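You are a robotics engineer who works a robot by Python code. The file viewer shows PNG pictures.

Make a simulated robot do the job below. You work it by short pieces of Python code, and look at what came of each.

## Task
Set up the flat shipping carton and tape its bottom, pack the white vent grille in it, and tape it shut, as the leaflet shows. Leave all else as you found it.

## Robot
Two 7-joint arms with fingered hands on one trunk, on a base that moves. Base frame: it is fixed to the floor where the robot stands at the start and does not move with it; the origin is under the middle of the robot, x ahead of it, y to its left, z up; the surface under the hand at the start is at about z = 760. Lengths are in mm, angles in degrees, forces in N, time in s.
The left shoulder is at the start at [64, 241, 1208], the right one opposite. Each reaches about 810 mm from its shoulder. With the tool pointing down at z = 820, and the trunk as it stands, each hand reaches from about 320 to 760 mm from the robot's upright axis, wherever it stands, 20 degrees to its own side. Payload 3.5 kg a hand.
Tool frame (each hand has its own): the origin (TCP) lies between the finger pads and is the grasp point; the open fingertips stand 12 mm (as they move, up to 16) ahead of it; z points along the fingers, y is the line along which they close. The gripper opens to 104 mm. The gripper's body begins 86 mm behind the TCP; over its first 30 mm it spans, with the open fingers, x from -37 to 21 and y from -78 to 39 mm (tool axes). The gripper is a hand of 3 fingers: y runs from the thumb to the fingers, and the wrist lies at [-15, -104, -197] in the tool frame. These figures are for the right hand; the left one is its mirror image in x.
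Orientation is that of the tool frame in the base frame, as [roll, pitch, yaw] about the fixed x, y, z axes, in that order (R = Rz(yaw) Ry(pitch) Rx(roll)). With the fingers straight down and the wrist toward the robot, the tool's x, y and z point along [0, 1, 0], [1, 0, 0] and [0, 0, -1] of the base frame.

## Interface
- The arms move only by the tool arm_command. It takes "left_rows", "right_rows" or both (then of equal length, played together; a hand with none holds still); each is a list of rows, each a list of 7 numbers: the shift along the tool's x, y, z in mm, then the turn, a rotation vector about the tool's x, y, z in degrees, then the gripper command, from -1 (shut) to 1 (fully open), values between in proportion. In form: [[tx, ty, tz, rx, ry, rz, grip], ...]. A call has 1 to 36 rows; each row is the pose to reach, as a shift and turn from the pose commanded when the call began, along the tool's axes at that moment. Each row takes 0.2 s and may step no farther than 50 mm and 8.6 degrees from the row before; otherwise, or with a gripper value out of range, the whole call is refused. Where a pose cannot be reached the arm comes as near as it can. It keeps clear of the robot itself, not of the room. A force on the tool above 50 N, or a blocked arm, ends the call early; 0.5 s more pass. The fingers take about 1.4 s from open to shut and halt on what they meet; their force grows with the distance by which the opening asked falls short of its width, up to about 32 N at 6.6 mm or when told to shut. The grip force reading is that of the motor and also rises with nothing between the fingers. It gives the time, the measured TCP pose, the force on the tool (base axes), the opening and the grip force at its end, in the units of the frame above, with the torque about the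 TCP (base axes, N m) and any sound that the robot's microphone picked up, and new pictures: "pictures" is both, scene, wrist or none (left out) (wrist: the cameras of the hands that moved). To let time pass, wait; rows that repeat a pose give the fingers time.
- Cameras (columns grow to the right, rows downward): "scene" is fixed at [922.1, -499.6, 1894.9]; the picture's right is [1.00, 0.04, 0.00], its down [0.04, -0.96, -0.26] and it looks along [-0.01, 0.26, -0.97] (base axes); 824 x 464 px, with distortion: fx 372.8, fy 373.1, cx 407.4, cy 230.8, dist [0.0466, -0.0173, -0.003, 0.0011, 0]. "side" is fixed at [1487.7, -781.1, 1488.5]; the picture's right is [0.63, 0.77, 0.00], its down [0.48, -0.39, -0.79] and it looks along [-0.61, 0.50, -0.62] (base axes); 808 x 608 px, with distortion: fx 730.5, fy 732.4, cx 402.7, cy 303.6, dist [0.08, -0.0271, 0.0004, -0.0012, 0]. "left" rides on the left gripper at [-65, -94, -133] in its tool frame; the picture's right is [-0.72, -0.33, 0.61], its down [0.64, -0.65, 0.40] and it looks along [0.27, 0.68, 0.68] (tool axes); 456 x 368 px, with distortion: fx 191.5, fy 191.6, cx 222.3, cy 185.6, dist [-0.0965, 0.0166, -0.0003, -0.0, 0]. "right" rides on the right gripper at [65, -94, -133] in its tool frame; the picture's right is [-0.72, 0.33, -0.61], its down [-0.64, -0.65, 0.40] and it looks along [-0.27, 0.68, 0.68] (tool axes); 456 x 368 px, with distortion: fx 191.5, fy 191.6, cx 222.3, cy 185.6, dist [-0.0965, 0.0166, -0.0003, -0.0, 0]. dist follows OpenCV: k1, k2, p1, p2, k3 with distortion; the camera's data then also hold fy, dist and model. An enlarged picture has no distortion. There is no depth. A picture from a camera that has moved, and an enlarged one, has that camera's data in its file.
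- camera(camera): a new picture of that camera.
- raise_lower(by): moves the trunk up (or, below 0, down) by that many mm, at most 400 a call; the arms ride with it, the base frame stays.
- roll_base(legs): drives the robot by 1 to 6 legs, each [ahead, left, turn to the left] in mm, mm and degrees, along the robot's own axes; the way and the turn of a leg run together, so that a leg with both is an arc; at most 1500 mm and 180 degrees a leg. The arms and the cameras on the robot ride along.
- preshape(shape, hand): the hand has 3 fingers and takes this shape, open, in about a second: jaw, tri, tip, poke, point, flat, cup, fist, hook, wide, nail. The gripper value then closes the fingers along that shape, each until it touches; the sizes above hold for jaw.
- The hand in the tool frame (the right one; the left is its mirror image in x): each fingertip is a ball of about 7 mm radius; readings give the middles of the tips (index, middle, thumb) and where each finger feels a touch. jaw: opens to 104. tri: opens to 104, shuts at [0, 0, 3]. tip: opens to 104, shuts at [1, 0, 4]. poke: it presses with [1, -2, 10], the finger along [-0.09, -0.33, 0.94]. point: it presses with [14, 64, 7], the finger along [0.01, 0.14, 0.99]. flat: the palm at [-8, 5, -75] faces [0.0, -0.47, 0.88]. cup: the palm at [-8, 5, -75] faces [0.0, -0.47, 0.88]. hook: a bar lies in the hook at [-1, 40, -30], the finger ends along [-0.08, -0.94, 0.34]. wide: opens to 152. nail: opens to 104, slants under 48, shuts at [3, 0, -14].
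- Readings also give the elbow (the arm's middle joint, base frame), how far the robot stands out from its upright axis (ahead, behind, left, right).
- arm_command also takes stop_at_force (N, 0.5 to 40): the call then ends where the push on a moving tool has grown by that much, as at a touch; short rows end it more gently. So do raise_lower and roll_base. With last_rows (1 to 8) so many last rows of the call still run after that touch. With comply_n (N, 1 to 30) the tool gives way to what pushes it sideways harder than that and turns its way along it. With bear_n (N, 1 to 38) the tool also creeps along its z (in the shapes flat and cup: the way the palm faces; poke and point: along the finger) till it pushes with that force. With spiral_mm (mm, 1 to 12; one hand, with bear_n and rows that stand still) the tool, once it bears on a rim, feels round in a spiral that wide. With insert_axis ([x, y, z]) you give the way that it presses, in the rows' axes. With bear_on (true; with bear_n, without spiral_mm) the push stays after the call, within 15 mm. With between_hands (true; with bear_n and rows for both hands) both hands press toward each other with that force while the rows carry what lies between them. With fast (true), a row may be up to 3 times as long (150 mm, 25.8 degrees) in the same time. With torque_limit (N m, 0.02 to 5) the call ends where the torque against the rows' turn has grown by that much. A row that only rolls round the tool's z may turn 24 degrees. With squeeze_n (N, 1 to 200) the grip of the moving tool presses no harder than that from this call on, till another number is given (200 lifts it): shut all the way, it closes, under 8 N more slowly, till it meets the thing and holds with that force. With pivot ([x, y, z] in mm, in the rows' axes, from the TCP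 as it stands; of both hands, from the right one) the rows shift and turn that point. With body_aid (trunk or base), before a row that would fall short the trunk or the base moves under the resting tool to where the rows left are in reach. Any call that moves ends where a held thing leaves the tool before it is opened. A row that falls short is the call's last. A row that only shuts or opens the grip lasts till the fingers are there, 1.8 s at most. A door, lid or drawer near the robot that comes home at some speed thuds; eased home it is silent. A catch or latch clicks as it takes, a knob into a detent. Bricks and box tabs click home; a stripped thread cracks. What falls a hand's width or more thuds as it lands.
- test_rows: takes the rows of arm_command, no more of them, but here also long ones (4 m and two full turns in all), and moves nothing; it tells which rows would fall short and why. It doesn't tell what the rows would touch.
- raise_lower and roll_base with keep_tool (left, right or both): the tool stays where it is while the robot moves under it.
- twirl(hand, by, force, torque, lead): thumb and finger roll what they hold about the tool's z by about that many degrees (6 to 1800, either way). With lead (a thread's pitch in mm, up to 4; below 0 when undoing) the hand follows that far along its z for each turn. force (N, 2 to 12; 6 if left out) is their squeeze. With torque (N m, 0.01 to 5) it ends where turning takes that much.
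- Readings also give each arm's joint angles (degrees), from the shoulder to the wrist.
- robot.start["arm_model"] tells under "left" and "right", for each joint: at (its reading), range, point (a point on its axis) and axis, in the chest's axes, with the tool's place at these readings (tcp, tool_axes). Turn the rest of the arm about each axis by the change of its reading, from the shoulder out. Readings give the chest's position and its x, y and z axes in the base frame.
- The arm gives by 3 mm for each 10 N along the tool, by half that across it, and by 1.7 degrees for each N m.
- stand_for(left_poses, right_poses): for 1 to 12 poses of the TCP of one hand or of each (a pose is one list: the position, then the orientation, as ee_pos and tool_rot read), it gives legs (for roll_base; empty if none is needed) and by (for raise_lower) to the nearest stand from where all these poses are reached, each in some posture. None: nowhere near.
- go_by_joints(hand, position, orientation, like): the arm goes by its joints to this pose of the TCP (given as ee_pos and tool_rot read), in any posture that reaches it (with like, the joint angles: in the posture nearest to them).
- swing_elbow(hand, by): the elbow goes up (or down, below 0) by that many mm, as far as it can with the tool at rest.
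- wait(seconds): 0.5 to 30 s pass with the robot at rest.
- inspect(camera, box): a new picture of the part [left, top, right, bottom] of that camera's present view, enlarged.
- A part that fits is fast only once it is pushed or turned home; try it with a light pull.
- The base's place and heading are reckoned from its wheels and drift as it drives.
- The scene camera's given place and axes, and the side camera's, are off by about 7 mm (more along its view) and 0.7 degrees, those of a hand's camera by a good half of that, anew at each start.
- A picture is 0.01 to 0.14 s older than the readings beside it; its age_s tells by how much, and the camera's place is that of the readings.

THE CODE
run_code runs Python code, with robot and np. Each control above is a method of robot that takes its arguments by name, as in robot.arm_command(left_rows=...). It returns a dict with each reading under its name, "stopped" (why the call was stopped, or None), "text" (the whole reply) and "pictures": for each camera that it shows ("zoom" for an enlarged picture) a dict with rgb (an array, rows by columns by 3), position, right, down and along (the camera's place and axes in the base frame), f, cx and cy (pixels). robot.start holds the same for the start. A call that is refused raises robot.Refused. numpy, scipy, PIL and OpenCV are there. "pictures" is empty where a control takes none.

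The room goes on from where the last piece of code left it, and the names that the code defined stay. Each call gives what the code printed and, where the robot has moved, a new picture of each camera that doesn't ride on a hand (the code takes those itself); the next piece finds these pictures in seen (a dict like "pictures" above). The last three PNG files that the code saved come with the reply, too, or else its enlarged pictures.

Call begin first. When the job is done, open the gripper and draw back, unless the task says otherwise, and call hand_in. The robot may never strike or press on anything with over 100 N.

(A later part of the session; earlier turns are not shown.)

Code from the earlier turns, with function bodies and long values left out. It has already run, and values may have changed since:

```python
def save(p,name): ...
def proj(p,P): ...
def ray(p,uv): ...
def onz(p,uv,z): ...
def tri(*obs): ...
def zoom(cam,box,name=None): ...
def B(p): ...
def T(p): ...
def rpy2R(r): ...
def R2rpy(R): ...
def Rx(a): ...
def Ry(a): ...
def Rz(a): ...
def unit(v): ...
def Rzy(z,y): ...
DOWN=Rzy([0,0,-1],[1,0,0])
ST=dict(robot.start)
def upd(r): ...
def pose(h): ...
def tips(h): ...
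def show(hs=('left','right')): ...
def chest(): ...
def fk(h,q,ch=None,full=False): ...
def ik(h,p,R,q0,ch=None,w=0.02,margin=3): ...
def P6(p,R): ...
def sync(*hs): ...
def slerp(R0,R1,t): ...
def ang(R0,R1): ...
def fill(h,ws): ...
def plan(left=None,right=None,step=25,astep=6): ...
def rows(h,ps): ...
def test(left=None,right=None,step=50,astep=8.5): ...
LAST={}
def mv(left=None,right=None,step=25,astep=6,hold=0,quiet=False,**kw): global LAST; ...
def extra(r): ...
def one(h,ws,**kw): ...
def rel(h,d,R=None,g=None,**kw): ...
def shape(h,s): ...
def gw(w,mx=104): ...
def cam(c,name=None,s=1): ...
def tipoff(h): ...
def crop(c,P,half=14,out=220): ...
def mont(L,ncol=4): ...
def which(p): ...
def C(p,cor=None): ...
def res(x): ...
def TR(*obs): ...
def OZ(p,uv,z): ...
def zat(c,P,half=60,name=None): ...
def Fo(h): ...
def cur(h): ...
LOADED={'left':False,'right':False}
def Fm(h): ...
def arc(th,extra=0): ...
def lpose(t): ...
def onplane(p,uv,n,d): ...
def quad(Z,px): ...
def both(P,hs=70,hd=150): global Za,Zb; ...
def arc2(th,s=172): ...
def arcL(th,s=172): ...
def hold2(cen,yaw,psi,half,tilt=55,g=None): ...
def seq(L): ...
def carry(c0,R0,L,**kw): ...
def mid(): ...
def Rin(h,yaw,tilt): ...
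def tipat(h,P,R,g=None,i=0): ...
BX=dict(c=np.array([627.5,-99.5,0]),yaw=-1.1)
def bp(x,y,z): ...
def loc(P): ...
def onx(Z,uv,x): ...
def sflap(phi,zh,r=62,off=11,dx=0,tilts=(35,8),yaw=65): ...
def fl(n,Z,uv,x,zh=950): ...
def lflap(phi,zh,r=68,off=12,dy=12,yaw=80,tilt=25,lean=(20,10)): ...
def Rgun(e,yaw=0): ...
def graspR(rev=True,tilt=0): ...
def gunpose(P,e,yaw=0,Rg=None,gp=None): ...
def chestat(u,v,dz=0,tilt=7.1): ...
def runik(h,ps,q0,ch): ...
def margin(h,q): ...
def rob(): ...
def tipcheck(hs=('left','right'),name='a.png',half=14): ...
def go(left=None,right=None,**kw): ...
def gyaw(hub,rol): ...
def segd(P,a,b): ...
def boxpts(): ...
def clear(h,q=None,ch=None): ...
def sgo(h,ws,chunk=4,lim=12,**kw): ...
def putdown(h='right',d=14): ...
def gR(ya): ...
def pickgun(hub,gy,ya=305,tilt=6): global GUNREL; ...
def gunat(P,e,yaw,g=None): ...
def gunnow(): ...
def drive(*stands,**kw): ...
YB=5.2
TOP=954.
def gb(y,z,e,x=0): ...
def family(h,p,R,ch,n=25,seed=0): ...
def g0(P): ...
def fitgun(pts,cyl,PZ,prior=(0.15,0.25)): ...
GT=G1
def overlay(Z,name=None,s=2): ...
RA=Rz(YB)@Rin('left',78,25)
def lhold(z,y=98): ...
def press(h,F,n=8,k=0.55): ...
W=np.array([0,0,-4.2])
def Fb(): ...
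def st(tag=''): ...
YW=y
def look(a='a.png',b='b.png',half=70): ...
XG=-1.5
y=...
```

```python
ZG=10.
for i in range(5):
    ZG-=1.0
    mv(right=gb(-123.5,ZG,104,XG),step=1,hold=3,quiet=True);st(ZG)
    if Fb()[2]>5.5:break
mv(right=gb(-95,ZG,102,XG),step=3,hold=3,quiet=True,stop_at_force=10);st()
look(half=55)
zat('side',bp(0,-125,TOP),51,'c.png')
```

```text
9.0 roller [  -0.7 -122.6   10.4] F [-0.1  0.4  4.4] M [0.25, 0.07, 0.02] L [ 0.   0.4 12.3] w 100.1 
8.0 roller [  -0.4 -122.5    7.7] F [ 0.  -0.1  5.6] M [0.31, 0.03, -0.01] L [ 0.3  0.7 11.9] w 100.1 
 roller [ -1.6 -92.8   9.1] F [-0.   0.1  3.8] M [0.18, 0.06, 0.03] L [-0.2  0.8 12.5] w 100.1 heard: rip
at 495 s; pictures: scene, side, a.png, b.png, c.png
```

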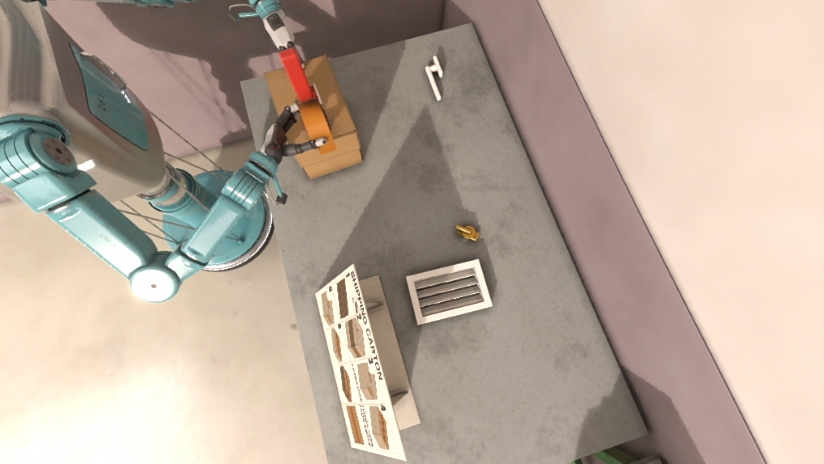

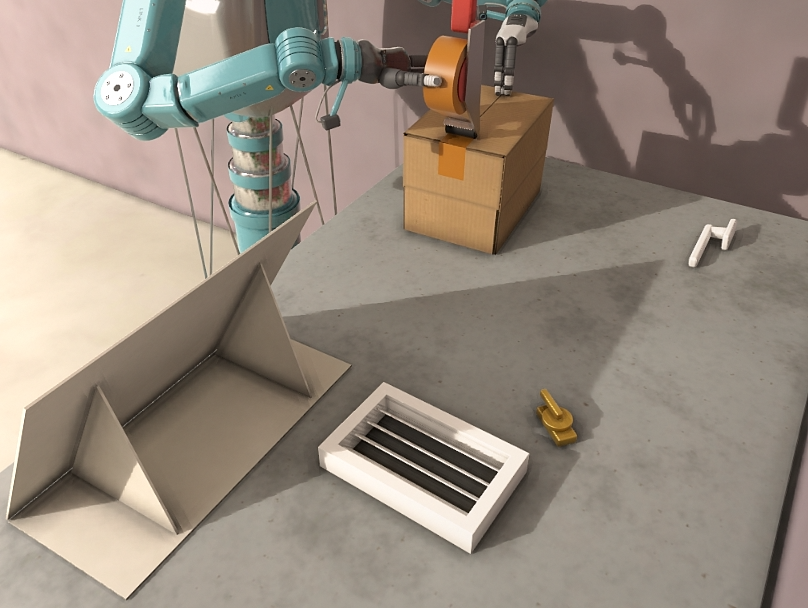

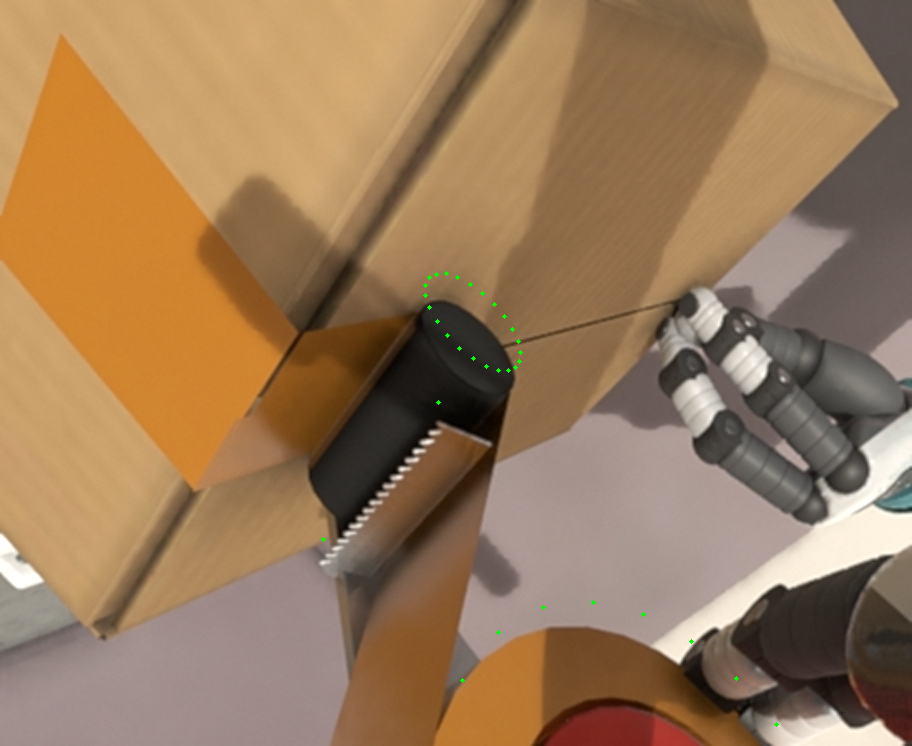

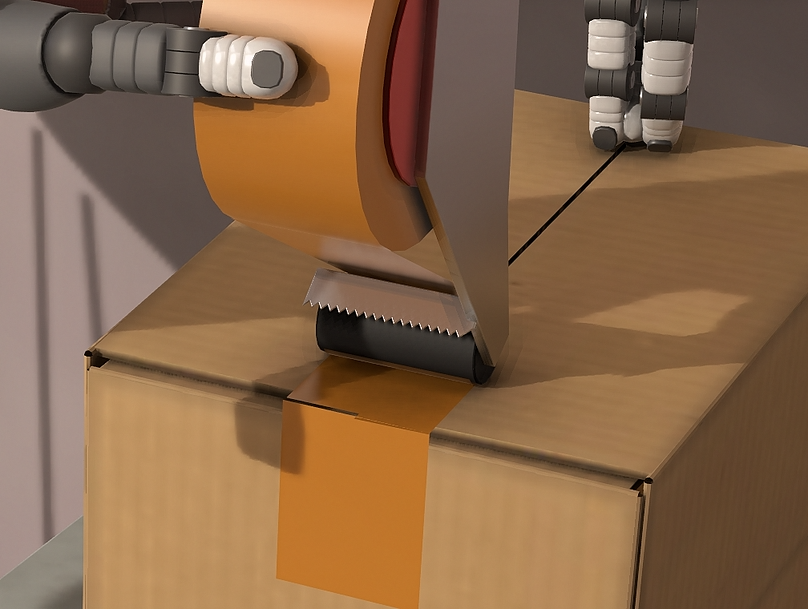

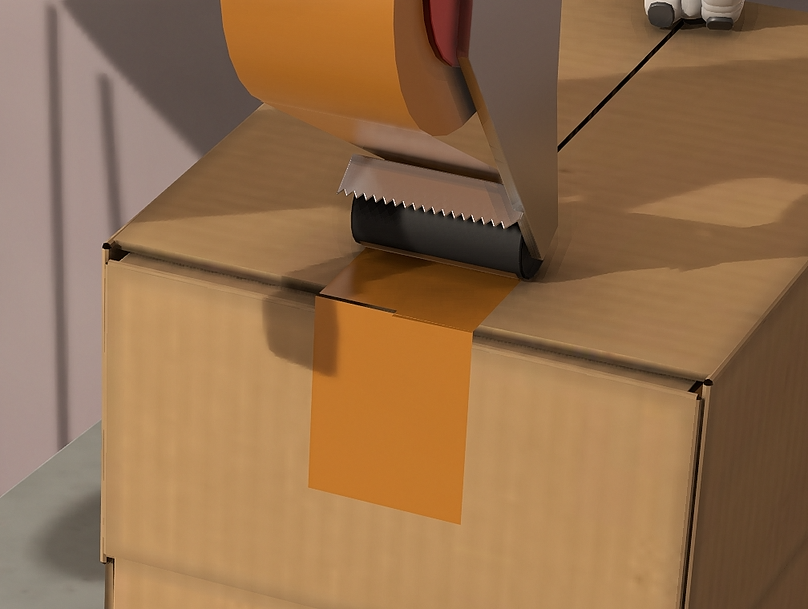

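```python
def roll(seq_,F=6.5):
    global ZG
    for y,e in seq_:
        ZG-=np.clip((F-Fb()[2])*0.4,-1.2,1.2)
        if go(right=gb(y,ZG,e,XG),step=3.5,astep=1.5,hold=3,quiet=True,stop_at_force=12) is None:return False
        st((y,e,round(ZG,1)))
        if LAST['stopped']:return False
    return True
roll([(-92,102),(-70,100),(-45,98),(-20,96),(0,94)])
look(half=70)
```

```text
(-92, 102, np.float64(6.9)) roller [ -1.2 -90.8  10.1] F [-0.2 -0.6  6.3] M [0.27, 0.09, 0.01] L [-0.1  0.6 12. ] w 100.1 
(-70, 100, np.float64(6.8)) roller [ -1.1 -69.4   9.3] F [ 0.2 -0.8  7.9] M [0.28, 0.07, 0.0] L [ 0.1  0.7 11.7] w 100.1 heard: rip
(-45, 98, np.float64(7.4)) roller [ -2.8 -43.2  10.5] F [-0.  -0.9  6.1] M [0.19, 0.07, -0.01] L [-0.2  0.3 12.2] w 100.1 heard: rip
(-20, 96, np.float64(7.2)) roller [ -0.2 -20.1   9.2] F [-0.1 -1.1  7.6] M [0.19, 0.09, -0.03] L [ 0.1  0.5 11. ] w 100.1 heard: rip
(0, 94, np.float64(7.6)) roller [-0.7  0.6  9.6] F [ 0.1 -0.7  7.5] M [0.17, 0.08, 0.02] L [ 0.   0.6 11. ] w 100.1 heard: rip
at 505 s; pictures: scene, side, a.png, b.png
```

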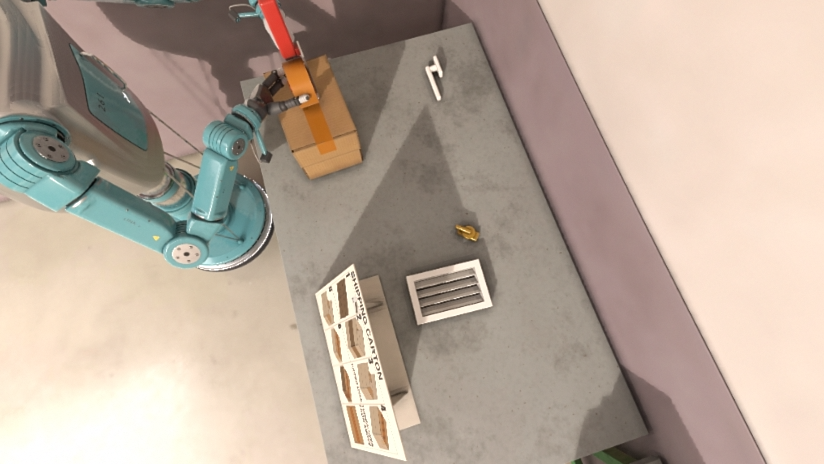

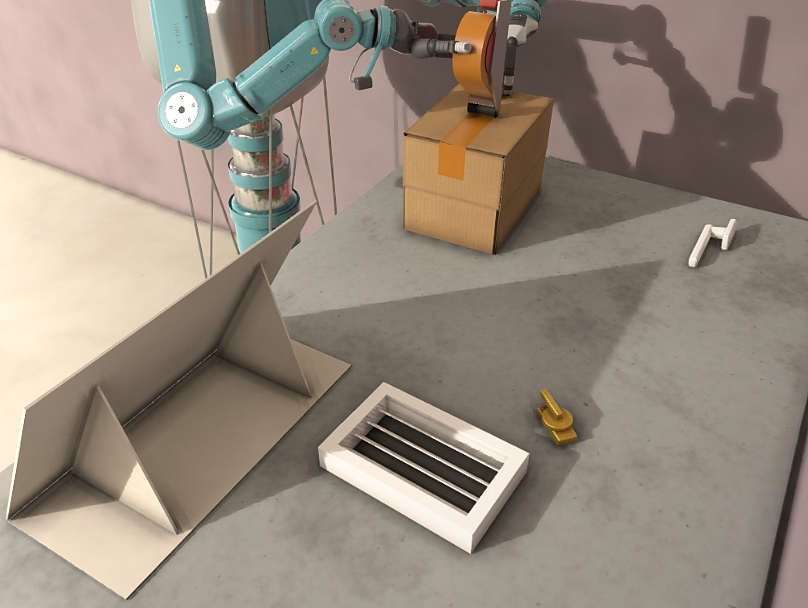

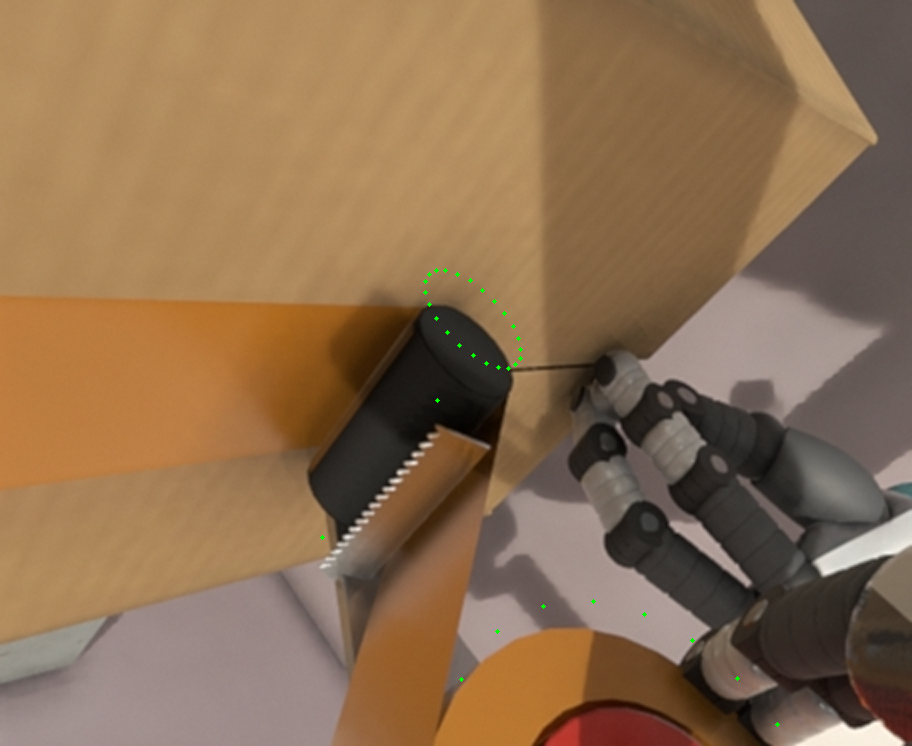

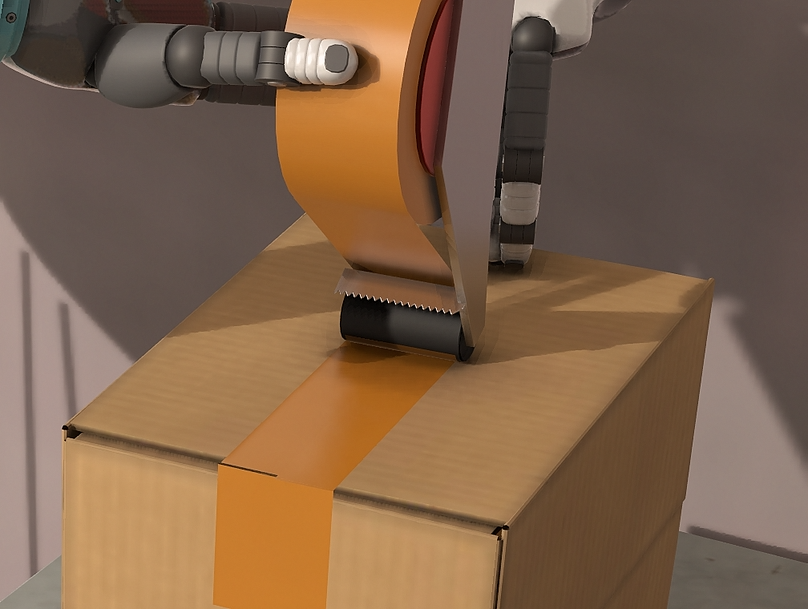

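```python
def handsph(h,p,R,tp,kind):
    s=1 if h=='right' else -1;S=[]
    def seg(a,b,r0,r1,n=5):
        for t in np.linspace(0,1,n): S.append(np.r_[np.array(a)*(1-t)+np.array(b)*t,r0+(r1-r0)*t])
    m=np.array([s,1,1])
    seg(m*[-15,-104,-197],m*[-12,-70,-155],46,36,3);seg(m*[-12,-60,-140],m*[-4,15,-90],30,24);seg(m*[20,-100,-170],m*[65,-94,-133],10,20,4)
    tp=np.array(tp)
    for i,x in((0,8),(1,-12)):
        k=m*[x,25,-80];mid_=(k+tp[i])/2+(np.array([0,14,-4]) if kind!='flat' else np.array([0,4,-6]));seg(k,mid_,12,11,3);seg(mid_,tp[i],11,8,3)
    b=m*([0,-35,-95] if kind!='flat' else [20,-25,-105]);seg(b,tp[2],20,10)
    S=np.array(S);return np.c_[p+S[:,:3]@R.T,S[:,3]]
def gunsph(p,R):
    O=p+R@GT['p'];Rw=R@GT['R'];S=[[0,0,z,13] for z in(-15,15)]+[[-118+30*np.cos(t),25.7+30*np.sin(t),0,30] for t in np.linspace(0,6.28,9)]+[[-165-122*t,-19-36*t,0,18] for t in np.linspace(0,1,6)]
    S=np.array(S,float);return np.c_[O+S[:,:3]@Rw.T,S[:,3]]
def sd_(A,Bq): return (np.linalg.norm(A[:,None,:3]-Bq[None,:,:3],axis=2)-A[:,None,3]-Bq[None,:,3]).min()
FT=np.array([[-10.8,92.1,-19.8],[10.7,96.8,-10.9],[-41.1,55.8,-46.9]])
def flatpose(x,y,z,yaw,tilt=24):
    R=Rz(BX['yaw']-yaw)@Ry(-tilt)@DOWN;return (bp(x,y,TOP+z)-R@FT[:2].mean(0),R)
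endp=[(0,9,94),(60,9,80),(128,9,52),(141,-5,48),(141,-50,48),(141,-55,72)]
for x,y,yaw in[(-62,95,20),(-62,70,25),(-62,50,30),(-62,70,10),(-62,30,30)]:
    p,R=flatpose(x,y,8,yaw);Ls=handsph('left',p,R,FT,'flat');q,e=ik('left',p,R,ST['left_joint angles']);P=fk('left',q,None,True)[2]
    ds=[]
    for a in endp:
        pr,Rr,_=gb(*a);ds.append(round(sd_(Ls,np.vstack([handsph('right',pr,Rr,ST['right_fingertips'],'jaw'),gunsph(pr,Rr)]))))
    print(x,y,yaw,ds,np.round(q),round(e,1),np.round(P[3]),np.round(P[5]))
rel('left',[0,6,16],step=3,quiet=True,hold=3);st()
LOADED['left']=False;sync('left')
sgo('left',[(bp(-20,190,TOP+55),RA)],step=15);st()
```

```text
-62 95 20 [81, 38, 26, 34, 28, 9] [  4.  -9. -30. 123. -12. -63.   1.] 0.0 [ 82. 141. 914.] [ 317.   69. 1047.]
-62 70 25 [62, 22, 42, 54, 29, 8] [  3. -15. -27. 120.  -7. -62. -10.] 0.1 [ 82. 113. 921.] [ 327.   65. 1047.]
-62 50 30 [48, 18, 59, 58, 23, 8] [  7. -11. -28. 118.  -1. -63. -10.] 0.0 [100. 132. 918.] [ 339.   66. 1047.]
-62 70 10 [59, 25, 42, 53, 44, 19] [  8. -10. -43. 116. -33. -67.  23.] 0.1 [ 97. 130. 918.] [ 309.    1. 1047.]
-62 30 30 [33, 24, 72, 55, 20, 16] [  8. -12. -31. 116.  -4. -62.  -7.] 0.0 [104. 126. 920.] [ 340.   46. 1047.]
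 roller [-0.3  0.6  9.4] F [-0.4 -0.5  7.6] M [0.21, 0.06, 0.06] L [0.  0.2 0.2] w 100.1 
left p [ 593.    89.1 1008.5] z [0.12, -0.4, -0.91] y [0.27, -0.87, 0.42] F [ 0.3 -0.2  1. ] M [0.02, 0.0, -0.01] w 0.0 gf 32.0 q [62, 22, -38, 73, 95, -71, -54] elb [296.0, 330.0, 1069.0]
  clear {'leaf': 824, 'box': 234, 'wall': 76, 'table': 334} 
 roller [-0.3  0.8  9.4] F [-0.4 -0.5  7.6] M [0.26, 0.08, 0.01] L [0.  0.2 0.2] w 100.1
at 510 s; pictures: scene, side
```

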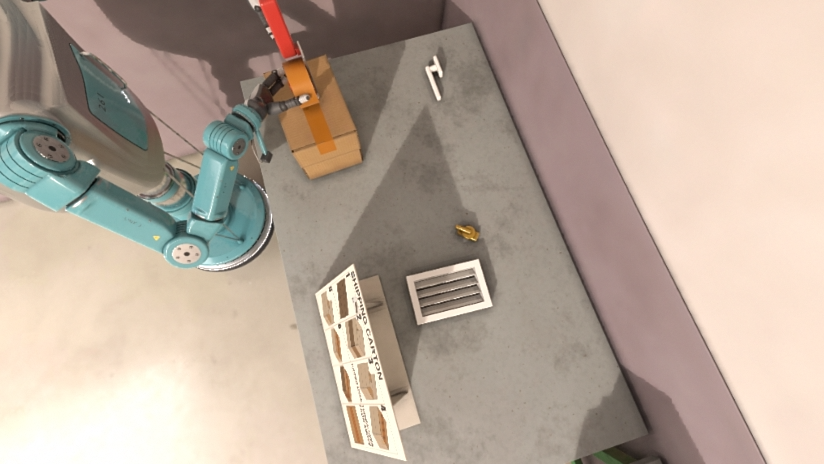

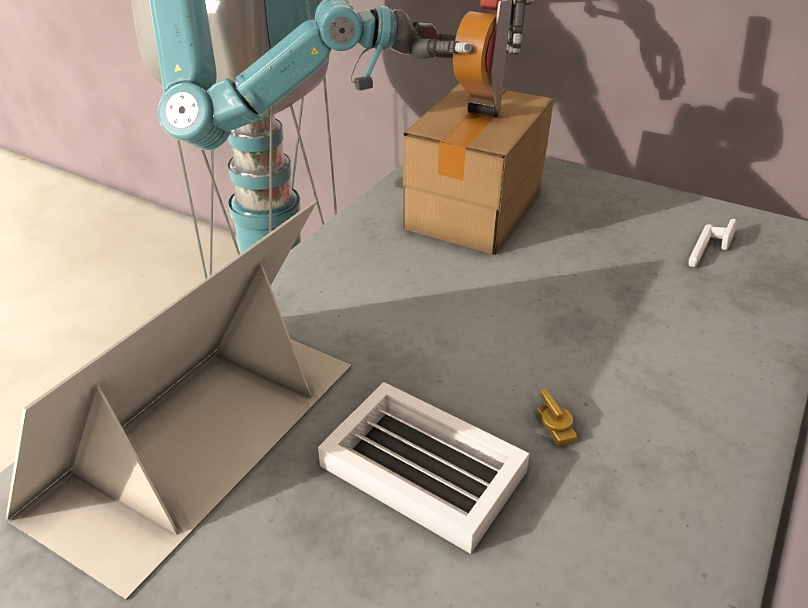

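```python
ok=sgo('left',[(bp(-110,185,TOP+45),Rz(YB)@Rin('left',40,24)),flatpose(-110,160,50,15)],step=15,astep=5,chunk=3)
if ok:
    shape('left','flat');FT=np.array(ST['left_fingertips']);print(FT)
    ok=sgo('left',[flatpose(-75,110,28,12),flatpose(-60,72,20,12)],step=12,chunk=3)
    print([loc(t)-[0,0,TOP] for t in tips('left')])
    print(test(right=[gb(*a) for a in endp]))
zat('scene',bp(-100,60,TOP+30),90,'a.png');cam('left','b.png',2)
```

```text
left p [429.3  61.9 951.6] z [0.4, -0.07, -0.91] y [0.9, -0.16, 0.41] F [-0.3 -0.4  0.8] M [-0.0, -0.01, 0.01] w 0.0 gf 31.4 q [20, 23, -49, 141, -12, -82, 38] elb [129.0, 308.0, 939.0]
  clear {'leaf': 744, 'box': 262, 'wall': 101, 'table': 999} 
[[-12.7  91.9 -18.6]
 [ 10.7 102.2 -14.6]
 [-41.5  54.9 -44.5]]
left p [480.3 -21.3 915.5] z [0.4, -0.05, -0.91] y [0.91, -0.11, 0.41] F [-1.   0.  -0.3] M [-0.01, 0.01, -0.01] w 0.0 gf 0.0 q [24, 6, -56, 119, -23, -78, 43] elb [168.0, 221.0, 929.0]
  clear {'leaf': 634, 'box': 192, 'wall': 187, 'table': 999} heard: rip
[array([-69.7,  64.3,  22.7]), array([-53.3,  83.3,  22.2]), array([-119.8,   44.9,   27.8])]
every row is in reach
right fingertips at the last pose, as now bent (base frame): [[541.0, 281.0, 978.0], [542.0, 293.0, 991.0], [584.0, 210.0, 1060.0]]
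at 520 s; pictures: scene, side, a.png, b.png
```

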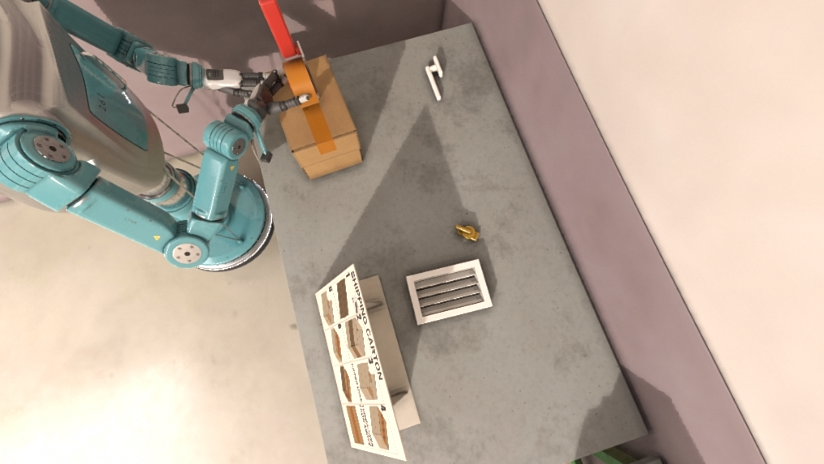

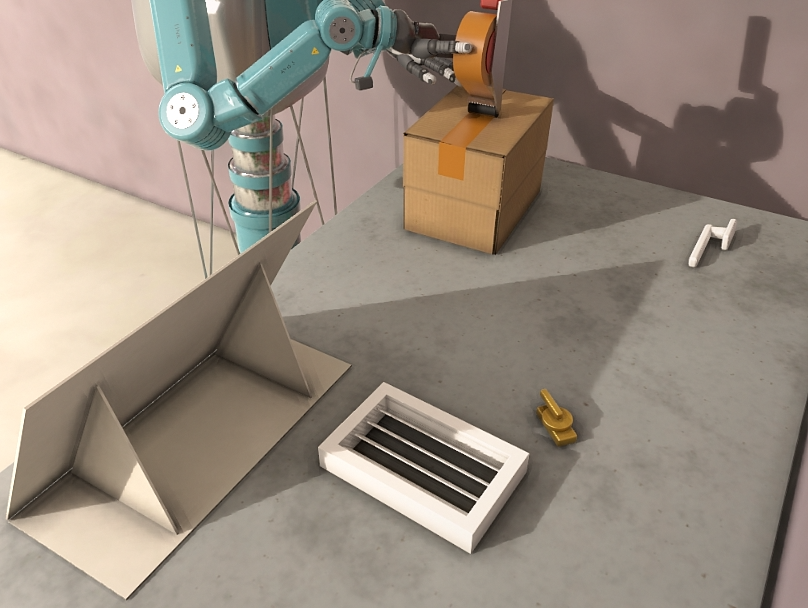

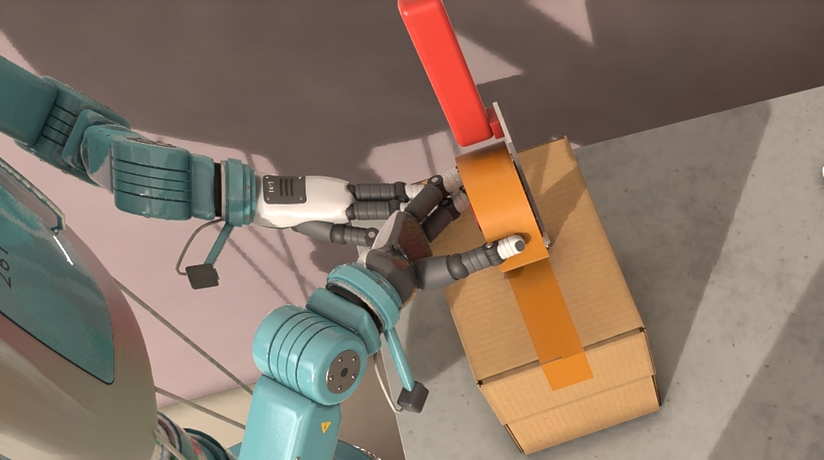

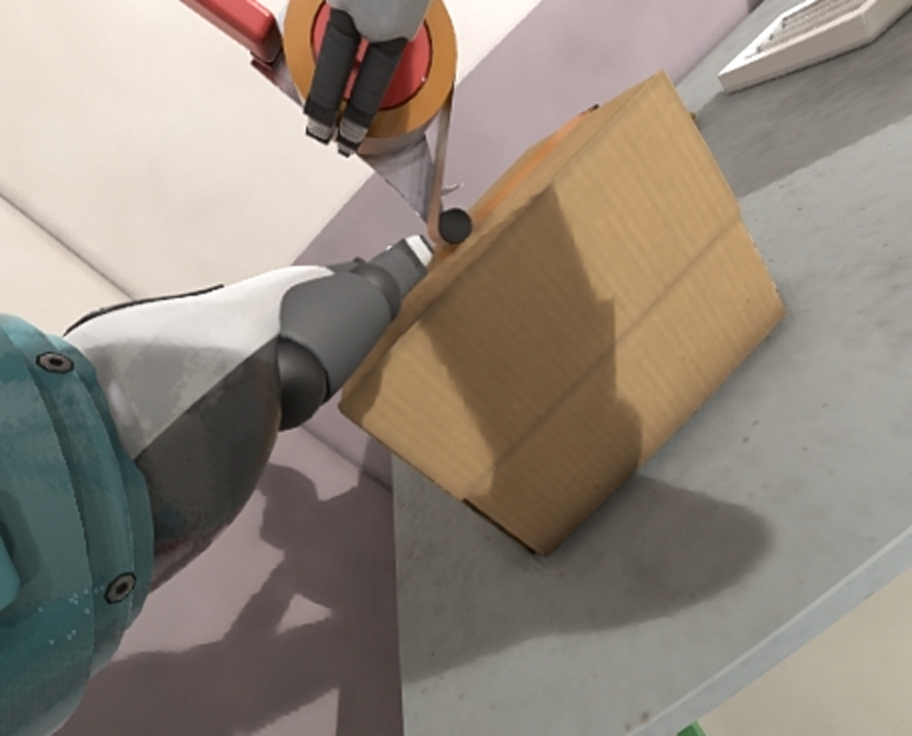

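```python
import inspect as _i
st(); look()
```

```text
 roller [1.3 1.2 9.6] F [-0.4 -0.5  7.6] M [0.21, 0.0, -0.03] L [0.  0.2 0.2] w 100.1 heard: rip
at 520 s; pictures: a.png, b.png
```

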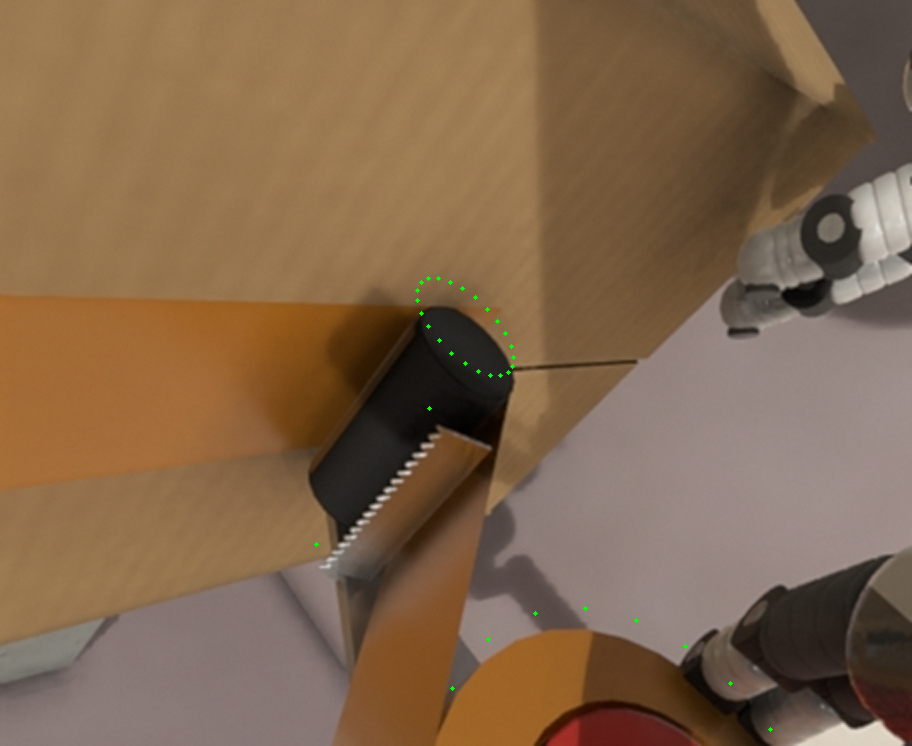

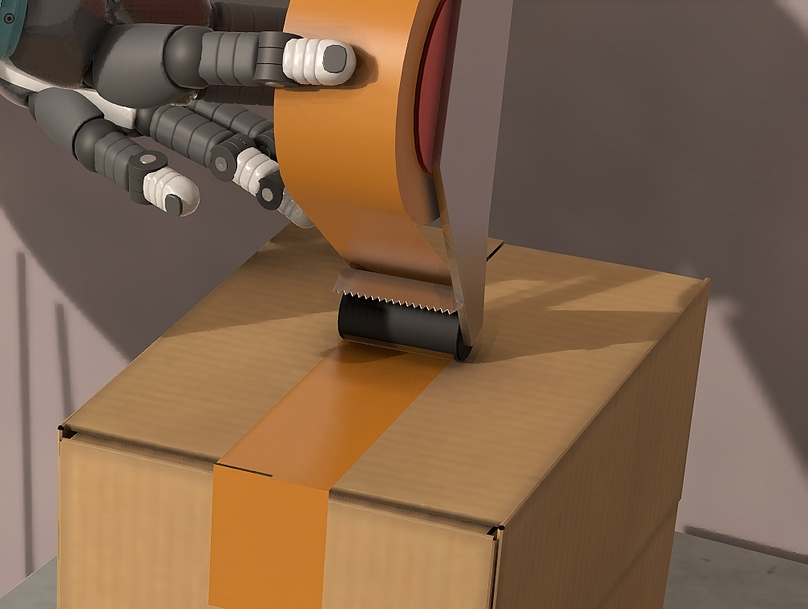

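```python
print(ZG,XG,BX)
go(left=flatpose(-60,72,10,12),step=5,stop_at_force=5)
LOADED['left']=True
press('left',8)
st()
zat('side',bp(0,40,TOP),170,'a.png')
```

```text
7.628000000000004 -1.5 {'c': array([630.6, -99.6,   0. ]), 'yaw': 5.2, 'top': 992, 'hx': 93, 'hy': 134}
left p [484.8 -23.4 910.4] z [0.4, -0.05, -0.91] y [0.91, -0.11, 0.41] F [ 0.5  0.2 -0.6] M [0.02, -0.01, -0.02] w 0.0 gf 0.0 q [24, 6, -56, 118, -23, -77, 43] elb [162.0, 220.0, 930.0]
left [484.8 -23.2 896.4] [0.2 0.3 7.1]
 roller [0.9 1.  9.5] F [-0.  -0.2  6.8] M [0.22, 0.04, 0.0] L [0.2 0.3 7.1] w 100.1 left_touch: [[-11.1, 94.0, -19.7], [11.0, 104.3, -15.8], -]
at 530 s; pictures: scene, side, a.png
```

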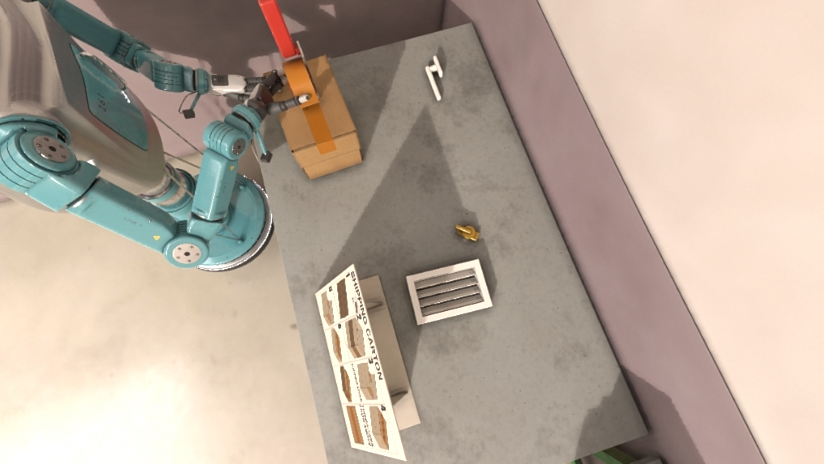

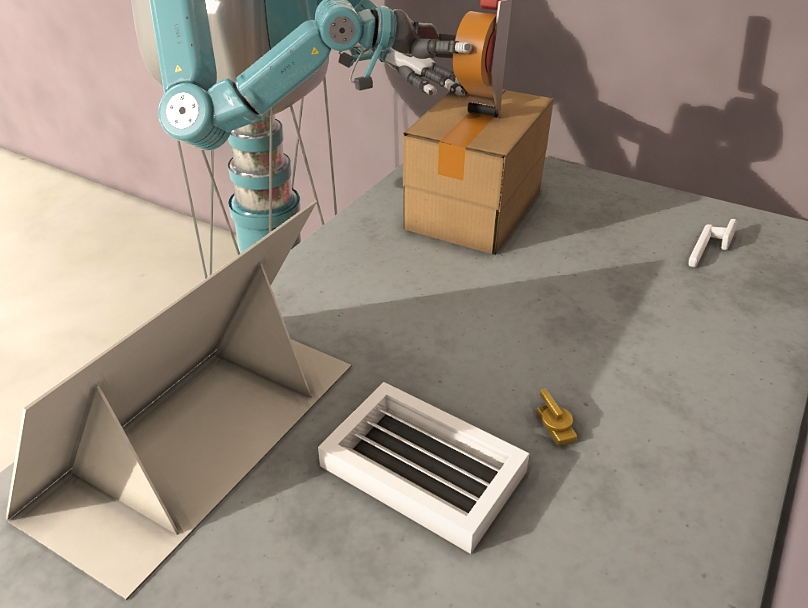

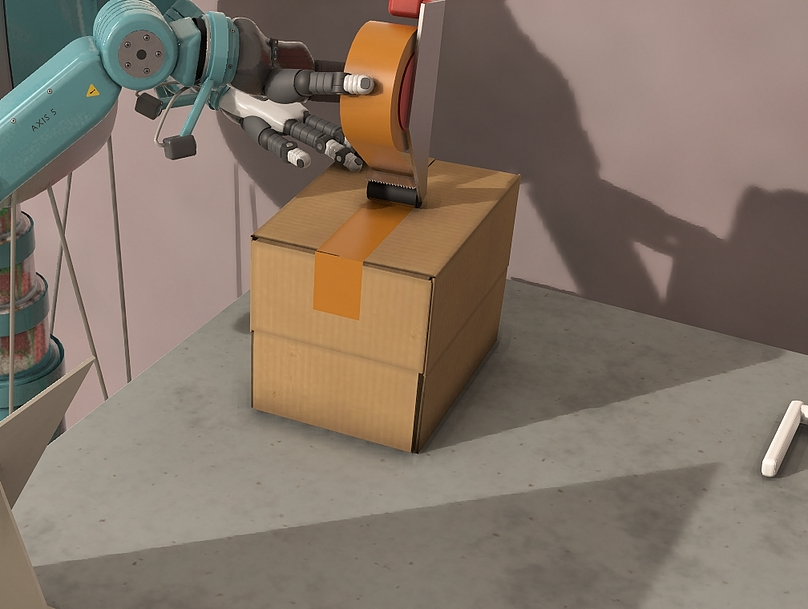

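```python
ok=roll([(15,91),(30,87),(45,84),(60,80),(75,74)])
look()
```

```text
(15, 91, np.float64(7.8)) roller [ 0.1 15.9  8.1] F [ 0.1 -1.1  7. ] M [0.07, 0.06, -0.01] L [0.2 0.6 7.2] w 100.1 left_touch: [[-11.9, 93.9, -19.9], [11.5, 104.1, -15.2], -]
(30, 87, np.float64(8.0)) roller [-0.3 30.2  8.4] F [ 0.2 -0.8  7. ] M [0.02, 0.05, -0.04] L [-0.1 -0.1  7.6] w 100.5 left_touch: [[-11.0, 93.0, -20.4], [11.5, 103.6, -14.9], -] | heard: rip
(45, 84, np.float64(8.2)) roller [-0.4 46.   9.9] F [-0.3 -0.8  7.7] M [0.05, 0.06, 0.02] L [0.1 0.3 7.7] w 100.4 left_touch: [[-12.1, 94.3, -20.6], [11.2, 104.6, -14.8], -] | heard: rip
(60, 80, np.float64(8.7)) roller [-1.7 59.3  9.9] F [-0.1 -1.   7.2] M [-0.1, 0.02, 0.02] L [0.2 0.2 7.6] w 100.5 left_touch: [[-11.2, 93.8, -19.5], [10.6, 104.1, -14.4], -]
(75, 74, np.float64(9.0)) roller [-1.1 75.8  9.7] F [-0.1 -0.5  4.9] M [-0.15, 0.03, -0.02] L [-0.   0.4  7.2] w 100.5 left_touch: [[-12.0, 94.6, -19.9], [11.4, 104.2, -15.2], -] | heard: rip
at 542 s; pictures: scene, side, a.png, b.png
```

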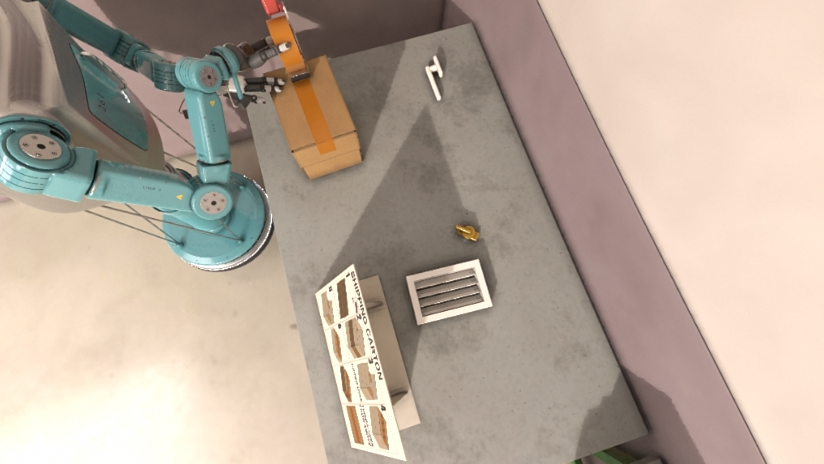

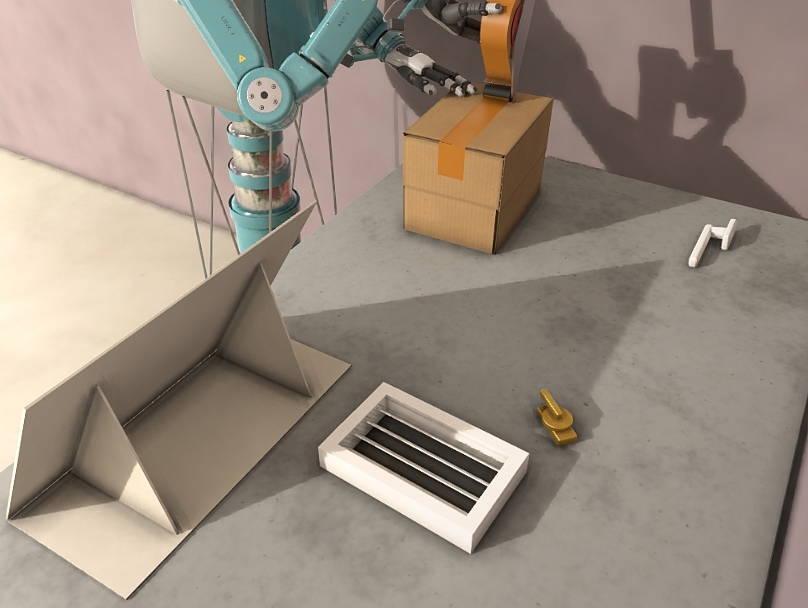

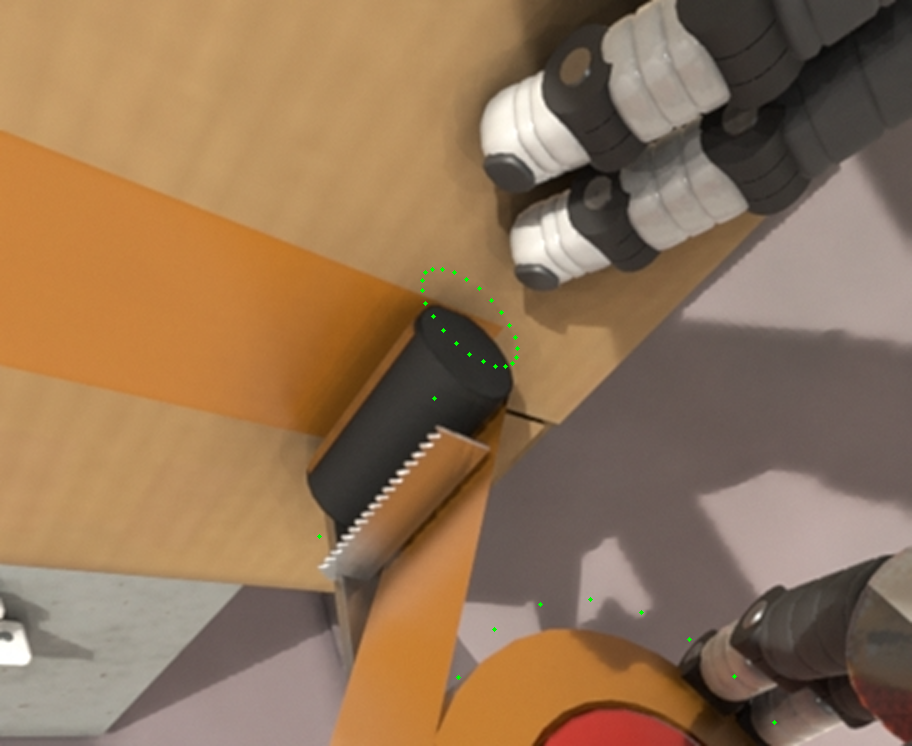

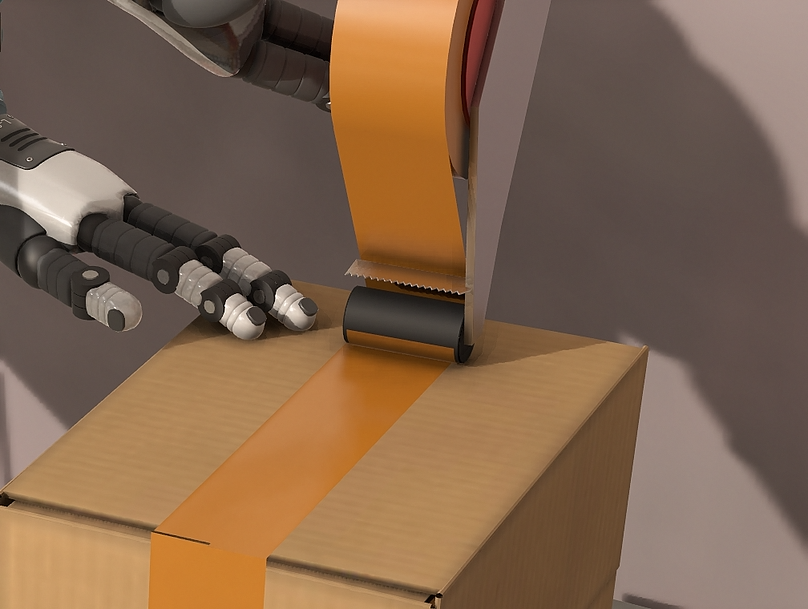

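```python
ok=roll([(88,69),(101,63),(113,58),(124,53)])
look()
```

```text
(88, 69, np.float64(8.3)) roller [-1.4 88.4  9. ] F [ 0.  -0.3  6.5] M [-0.21, 0.02, 0.01] L [0.2 0.3 7.2] w 100.5 left_touch: [[-12.1, 94.4, -19.6], [10.8, 104.1, -15.2], -] | heard: rip
(101, 63, np.float64(8.3)) roller [-0.1 99.9  9.7] F [-0.2  0.4  5.8] M [-0.2, 0.08, 0.03] L [0.1 0.1 7.6] w 100.5 left_touch: [[-12.2, 94.4, -20.4], [10.6, 103.8, -14.6], -]
(113, 58, np.float64(8.1)) roller [ -1.2 111.6  10.3] F [ 0.2 -0.6  5.8] M [-0.36, 0.04, 0.02] L [-0.   0.1  7.5] w 100.5 left_touch: [[-10.4, 93.4, -19.3], [10.5, 102.6, -13.8], -] | heard: rip
(124, 53, np.float64(7.8)) roller [ -0.6 122.2   8.1] F [-0.1 -0.9  8. ] M [-0.55, 0.02, 0.0] L [-0.5 -0.3  6.4] w 100.5 left_touch: [[-11.6, 93.7, -20.6], [10.3, 103.3, -15.6], -]
at 552 s; pictures: scene, side, a.png, b.png
```

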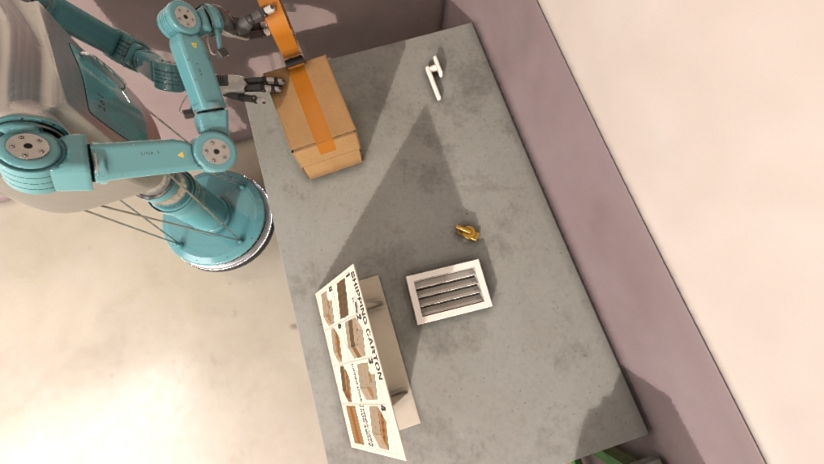

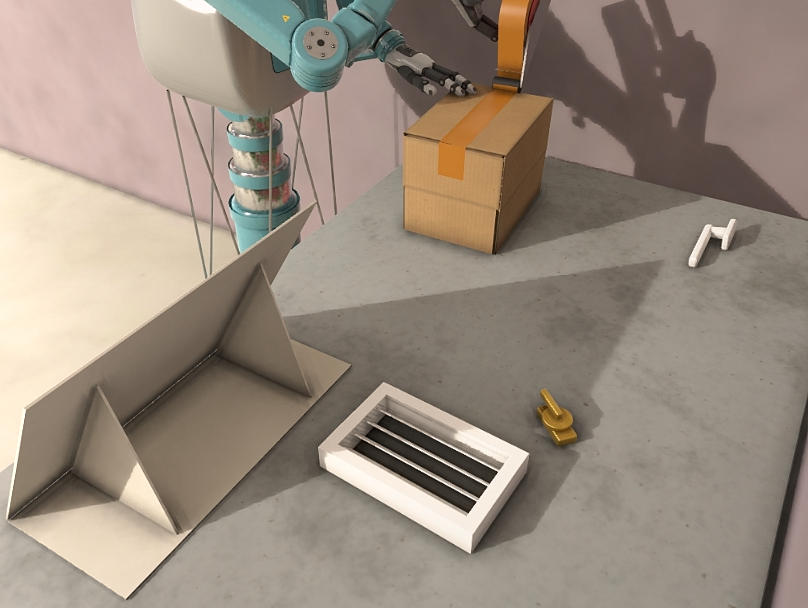

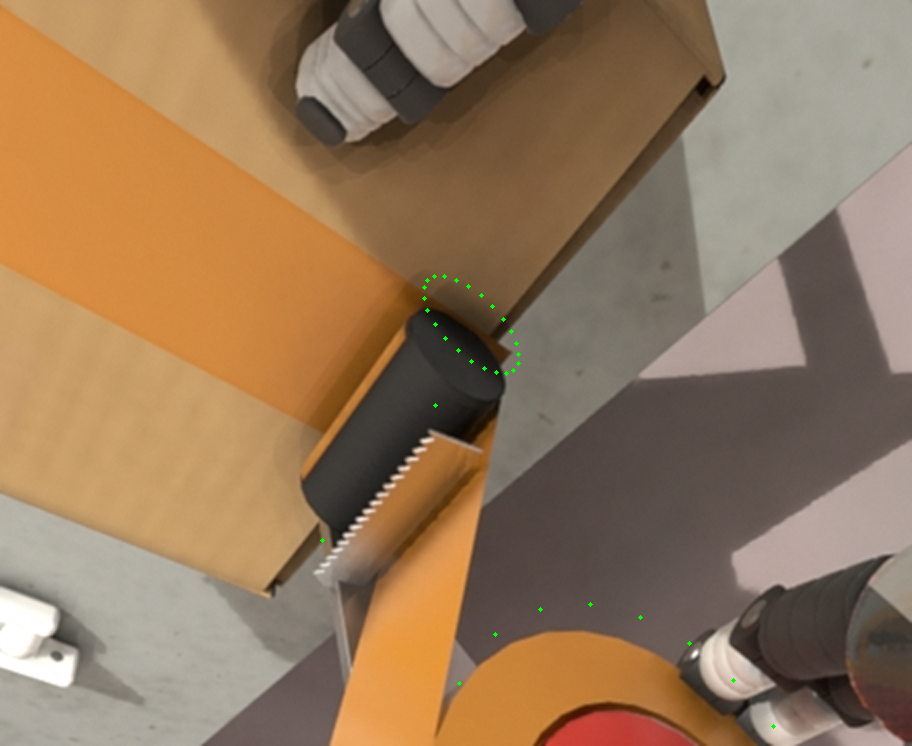

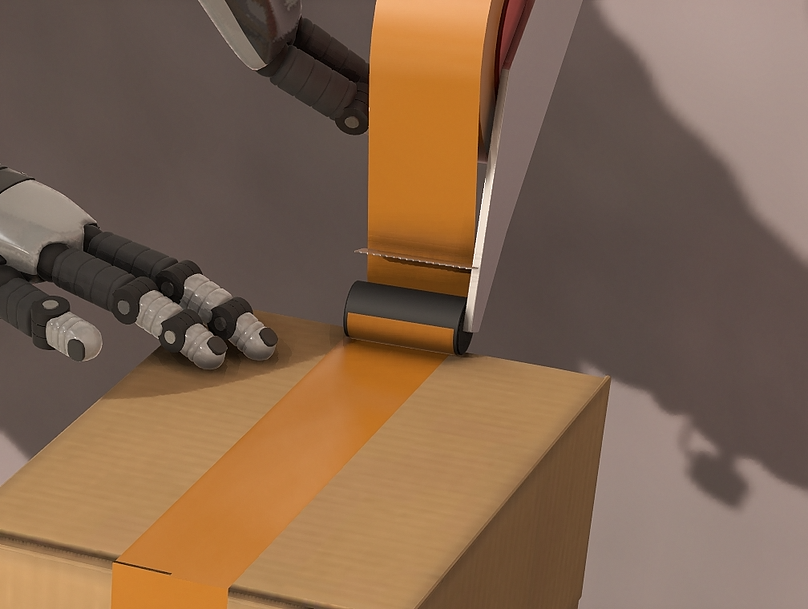

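```python
for y,z,e in [(130,8.5,51),(135,7.5,50),(139.5,4,49),(142,-1,48),(142.5,-7,48)]:
    go(right=gb(y,z,e,XG),step=2.5,astep=1.5,hold=3,quiet=True,stop_at_force=10)
    st((y,z,e))
    if LAST['stopped']:break
look()
```

```text
(130, 8.5, 51) roller [ -1.5 132.2   8.1] F [0.5 2.2 5. ] M [0.07, 0.0, 0.01] L [0.1 0.3 7.5] w 100.4 left_touch: [[-11.5, 93.8, -20.8], [11.1, 103.9, -16.0], -]
(135, 7.5, 50) roller [ -0.8 134.9   5.9] F [0.1 0.5 0.7] M [-0.03, 0.03, 0.0] L [-1.   0.3  7.2] w 100.5 left_touch: [[-11.3, 93.8, -19.6], [11.2, 103.3, -15.0], -]
(139.5, 4, 49) roller [ -1.5 141.    2.3] F [ 0.2 -0.  -0.1] M [-0.09, 0.01, -0.03] L [ 0.4 -0.1  7.8] w 100.5 left_touch: [[-12.2, 94.3, -20.0], [10.9, 103.6, -14.8], -]
(142, -1, 48) roller [ -0.4 142.4  -2.5] F [0.2 1.2 1. ] M [0.03, 0.09, 0.01] L [-0.7  0.1  7.6] w 100.2 left_touch: [[-12.1, 94.1, -20.0], [10.7, 103.5, -14.8], -]
(142.5, -7, 48) roller [ -1.2 143.1  -7.5] F [0.1 1.4 0.4] M [0.13, 0.02, 0.0] L [-0.9  0.2  7.5] w 100.5 left_touch: [[-12.6, 93.6, -19.7], [11.5, 104.0, -14.6], -]
at 560 s; pictures: scene, side, a.png, b.png
```

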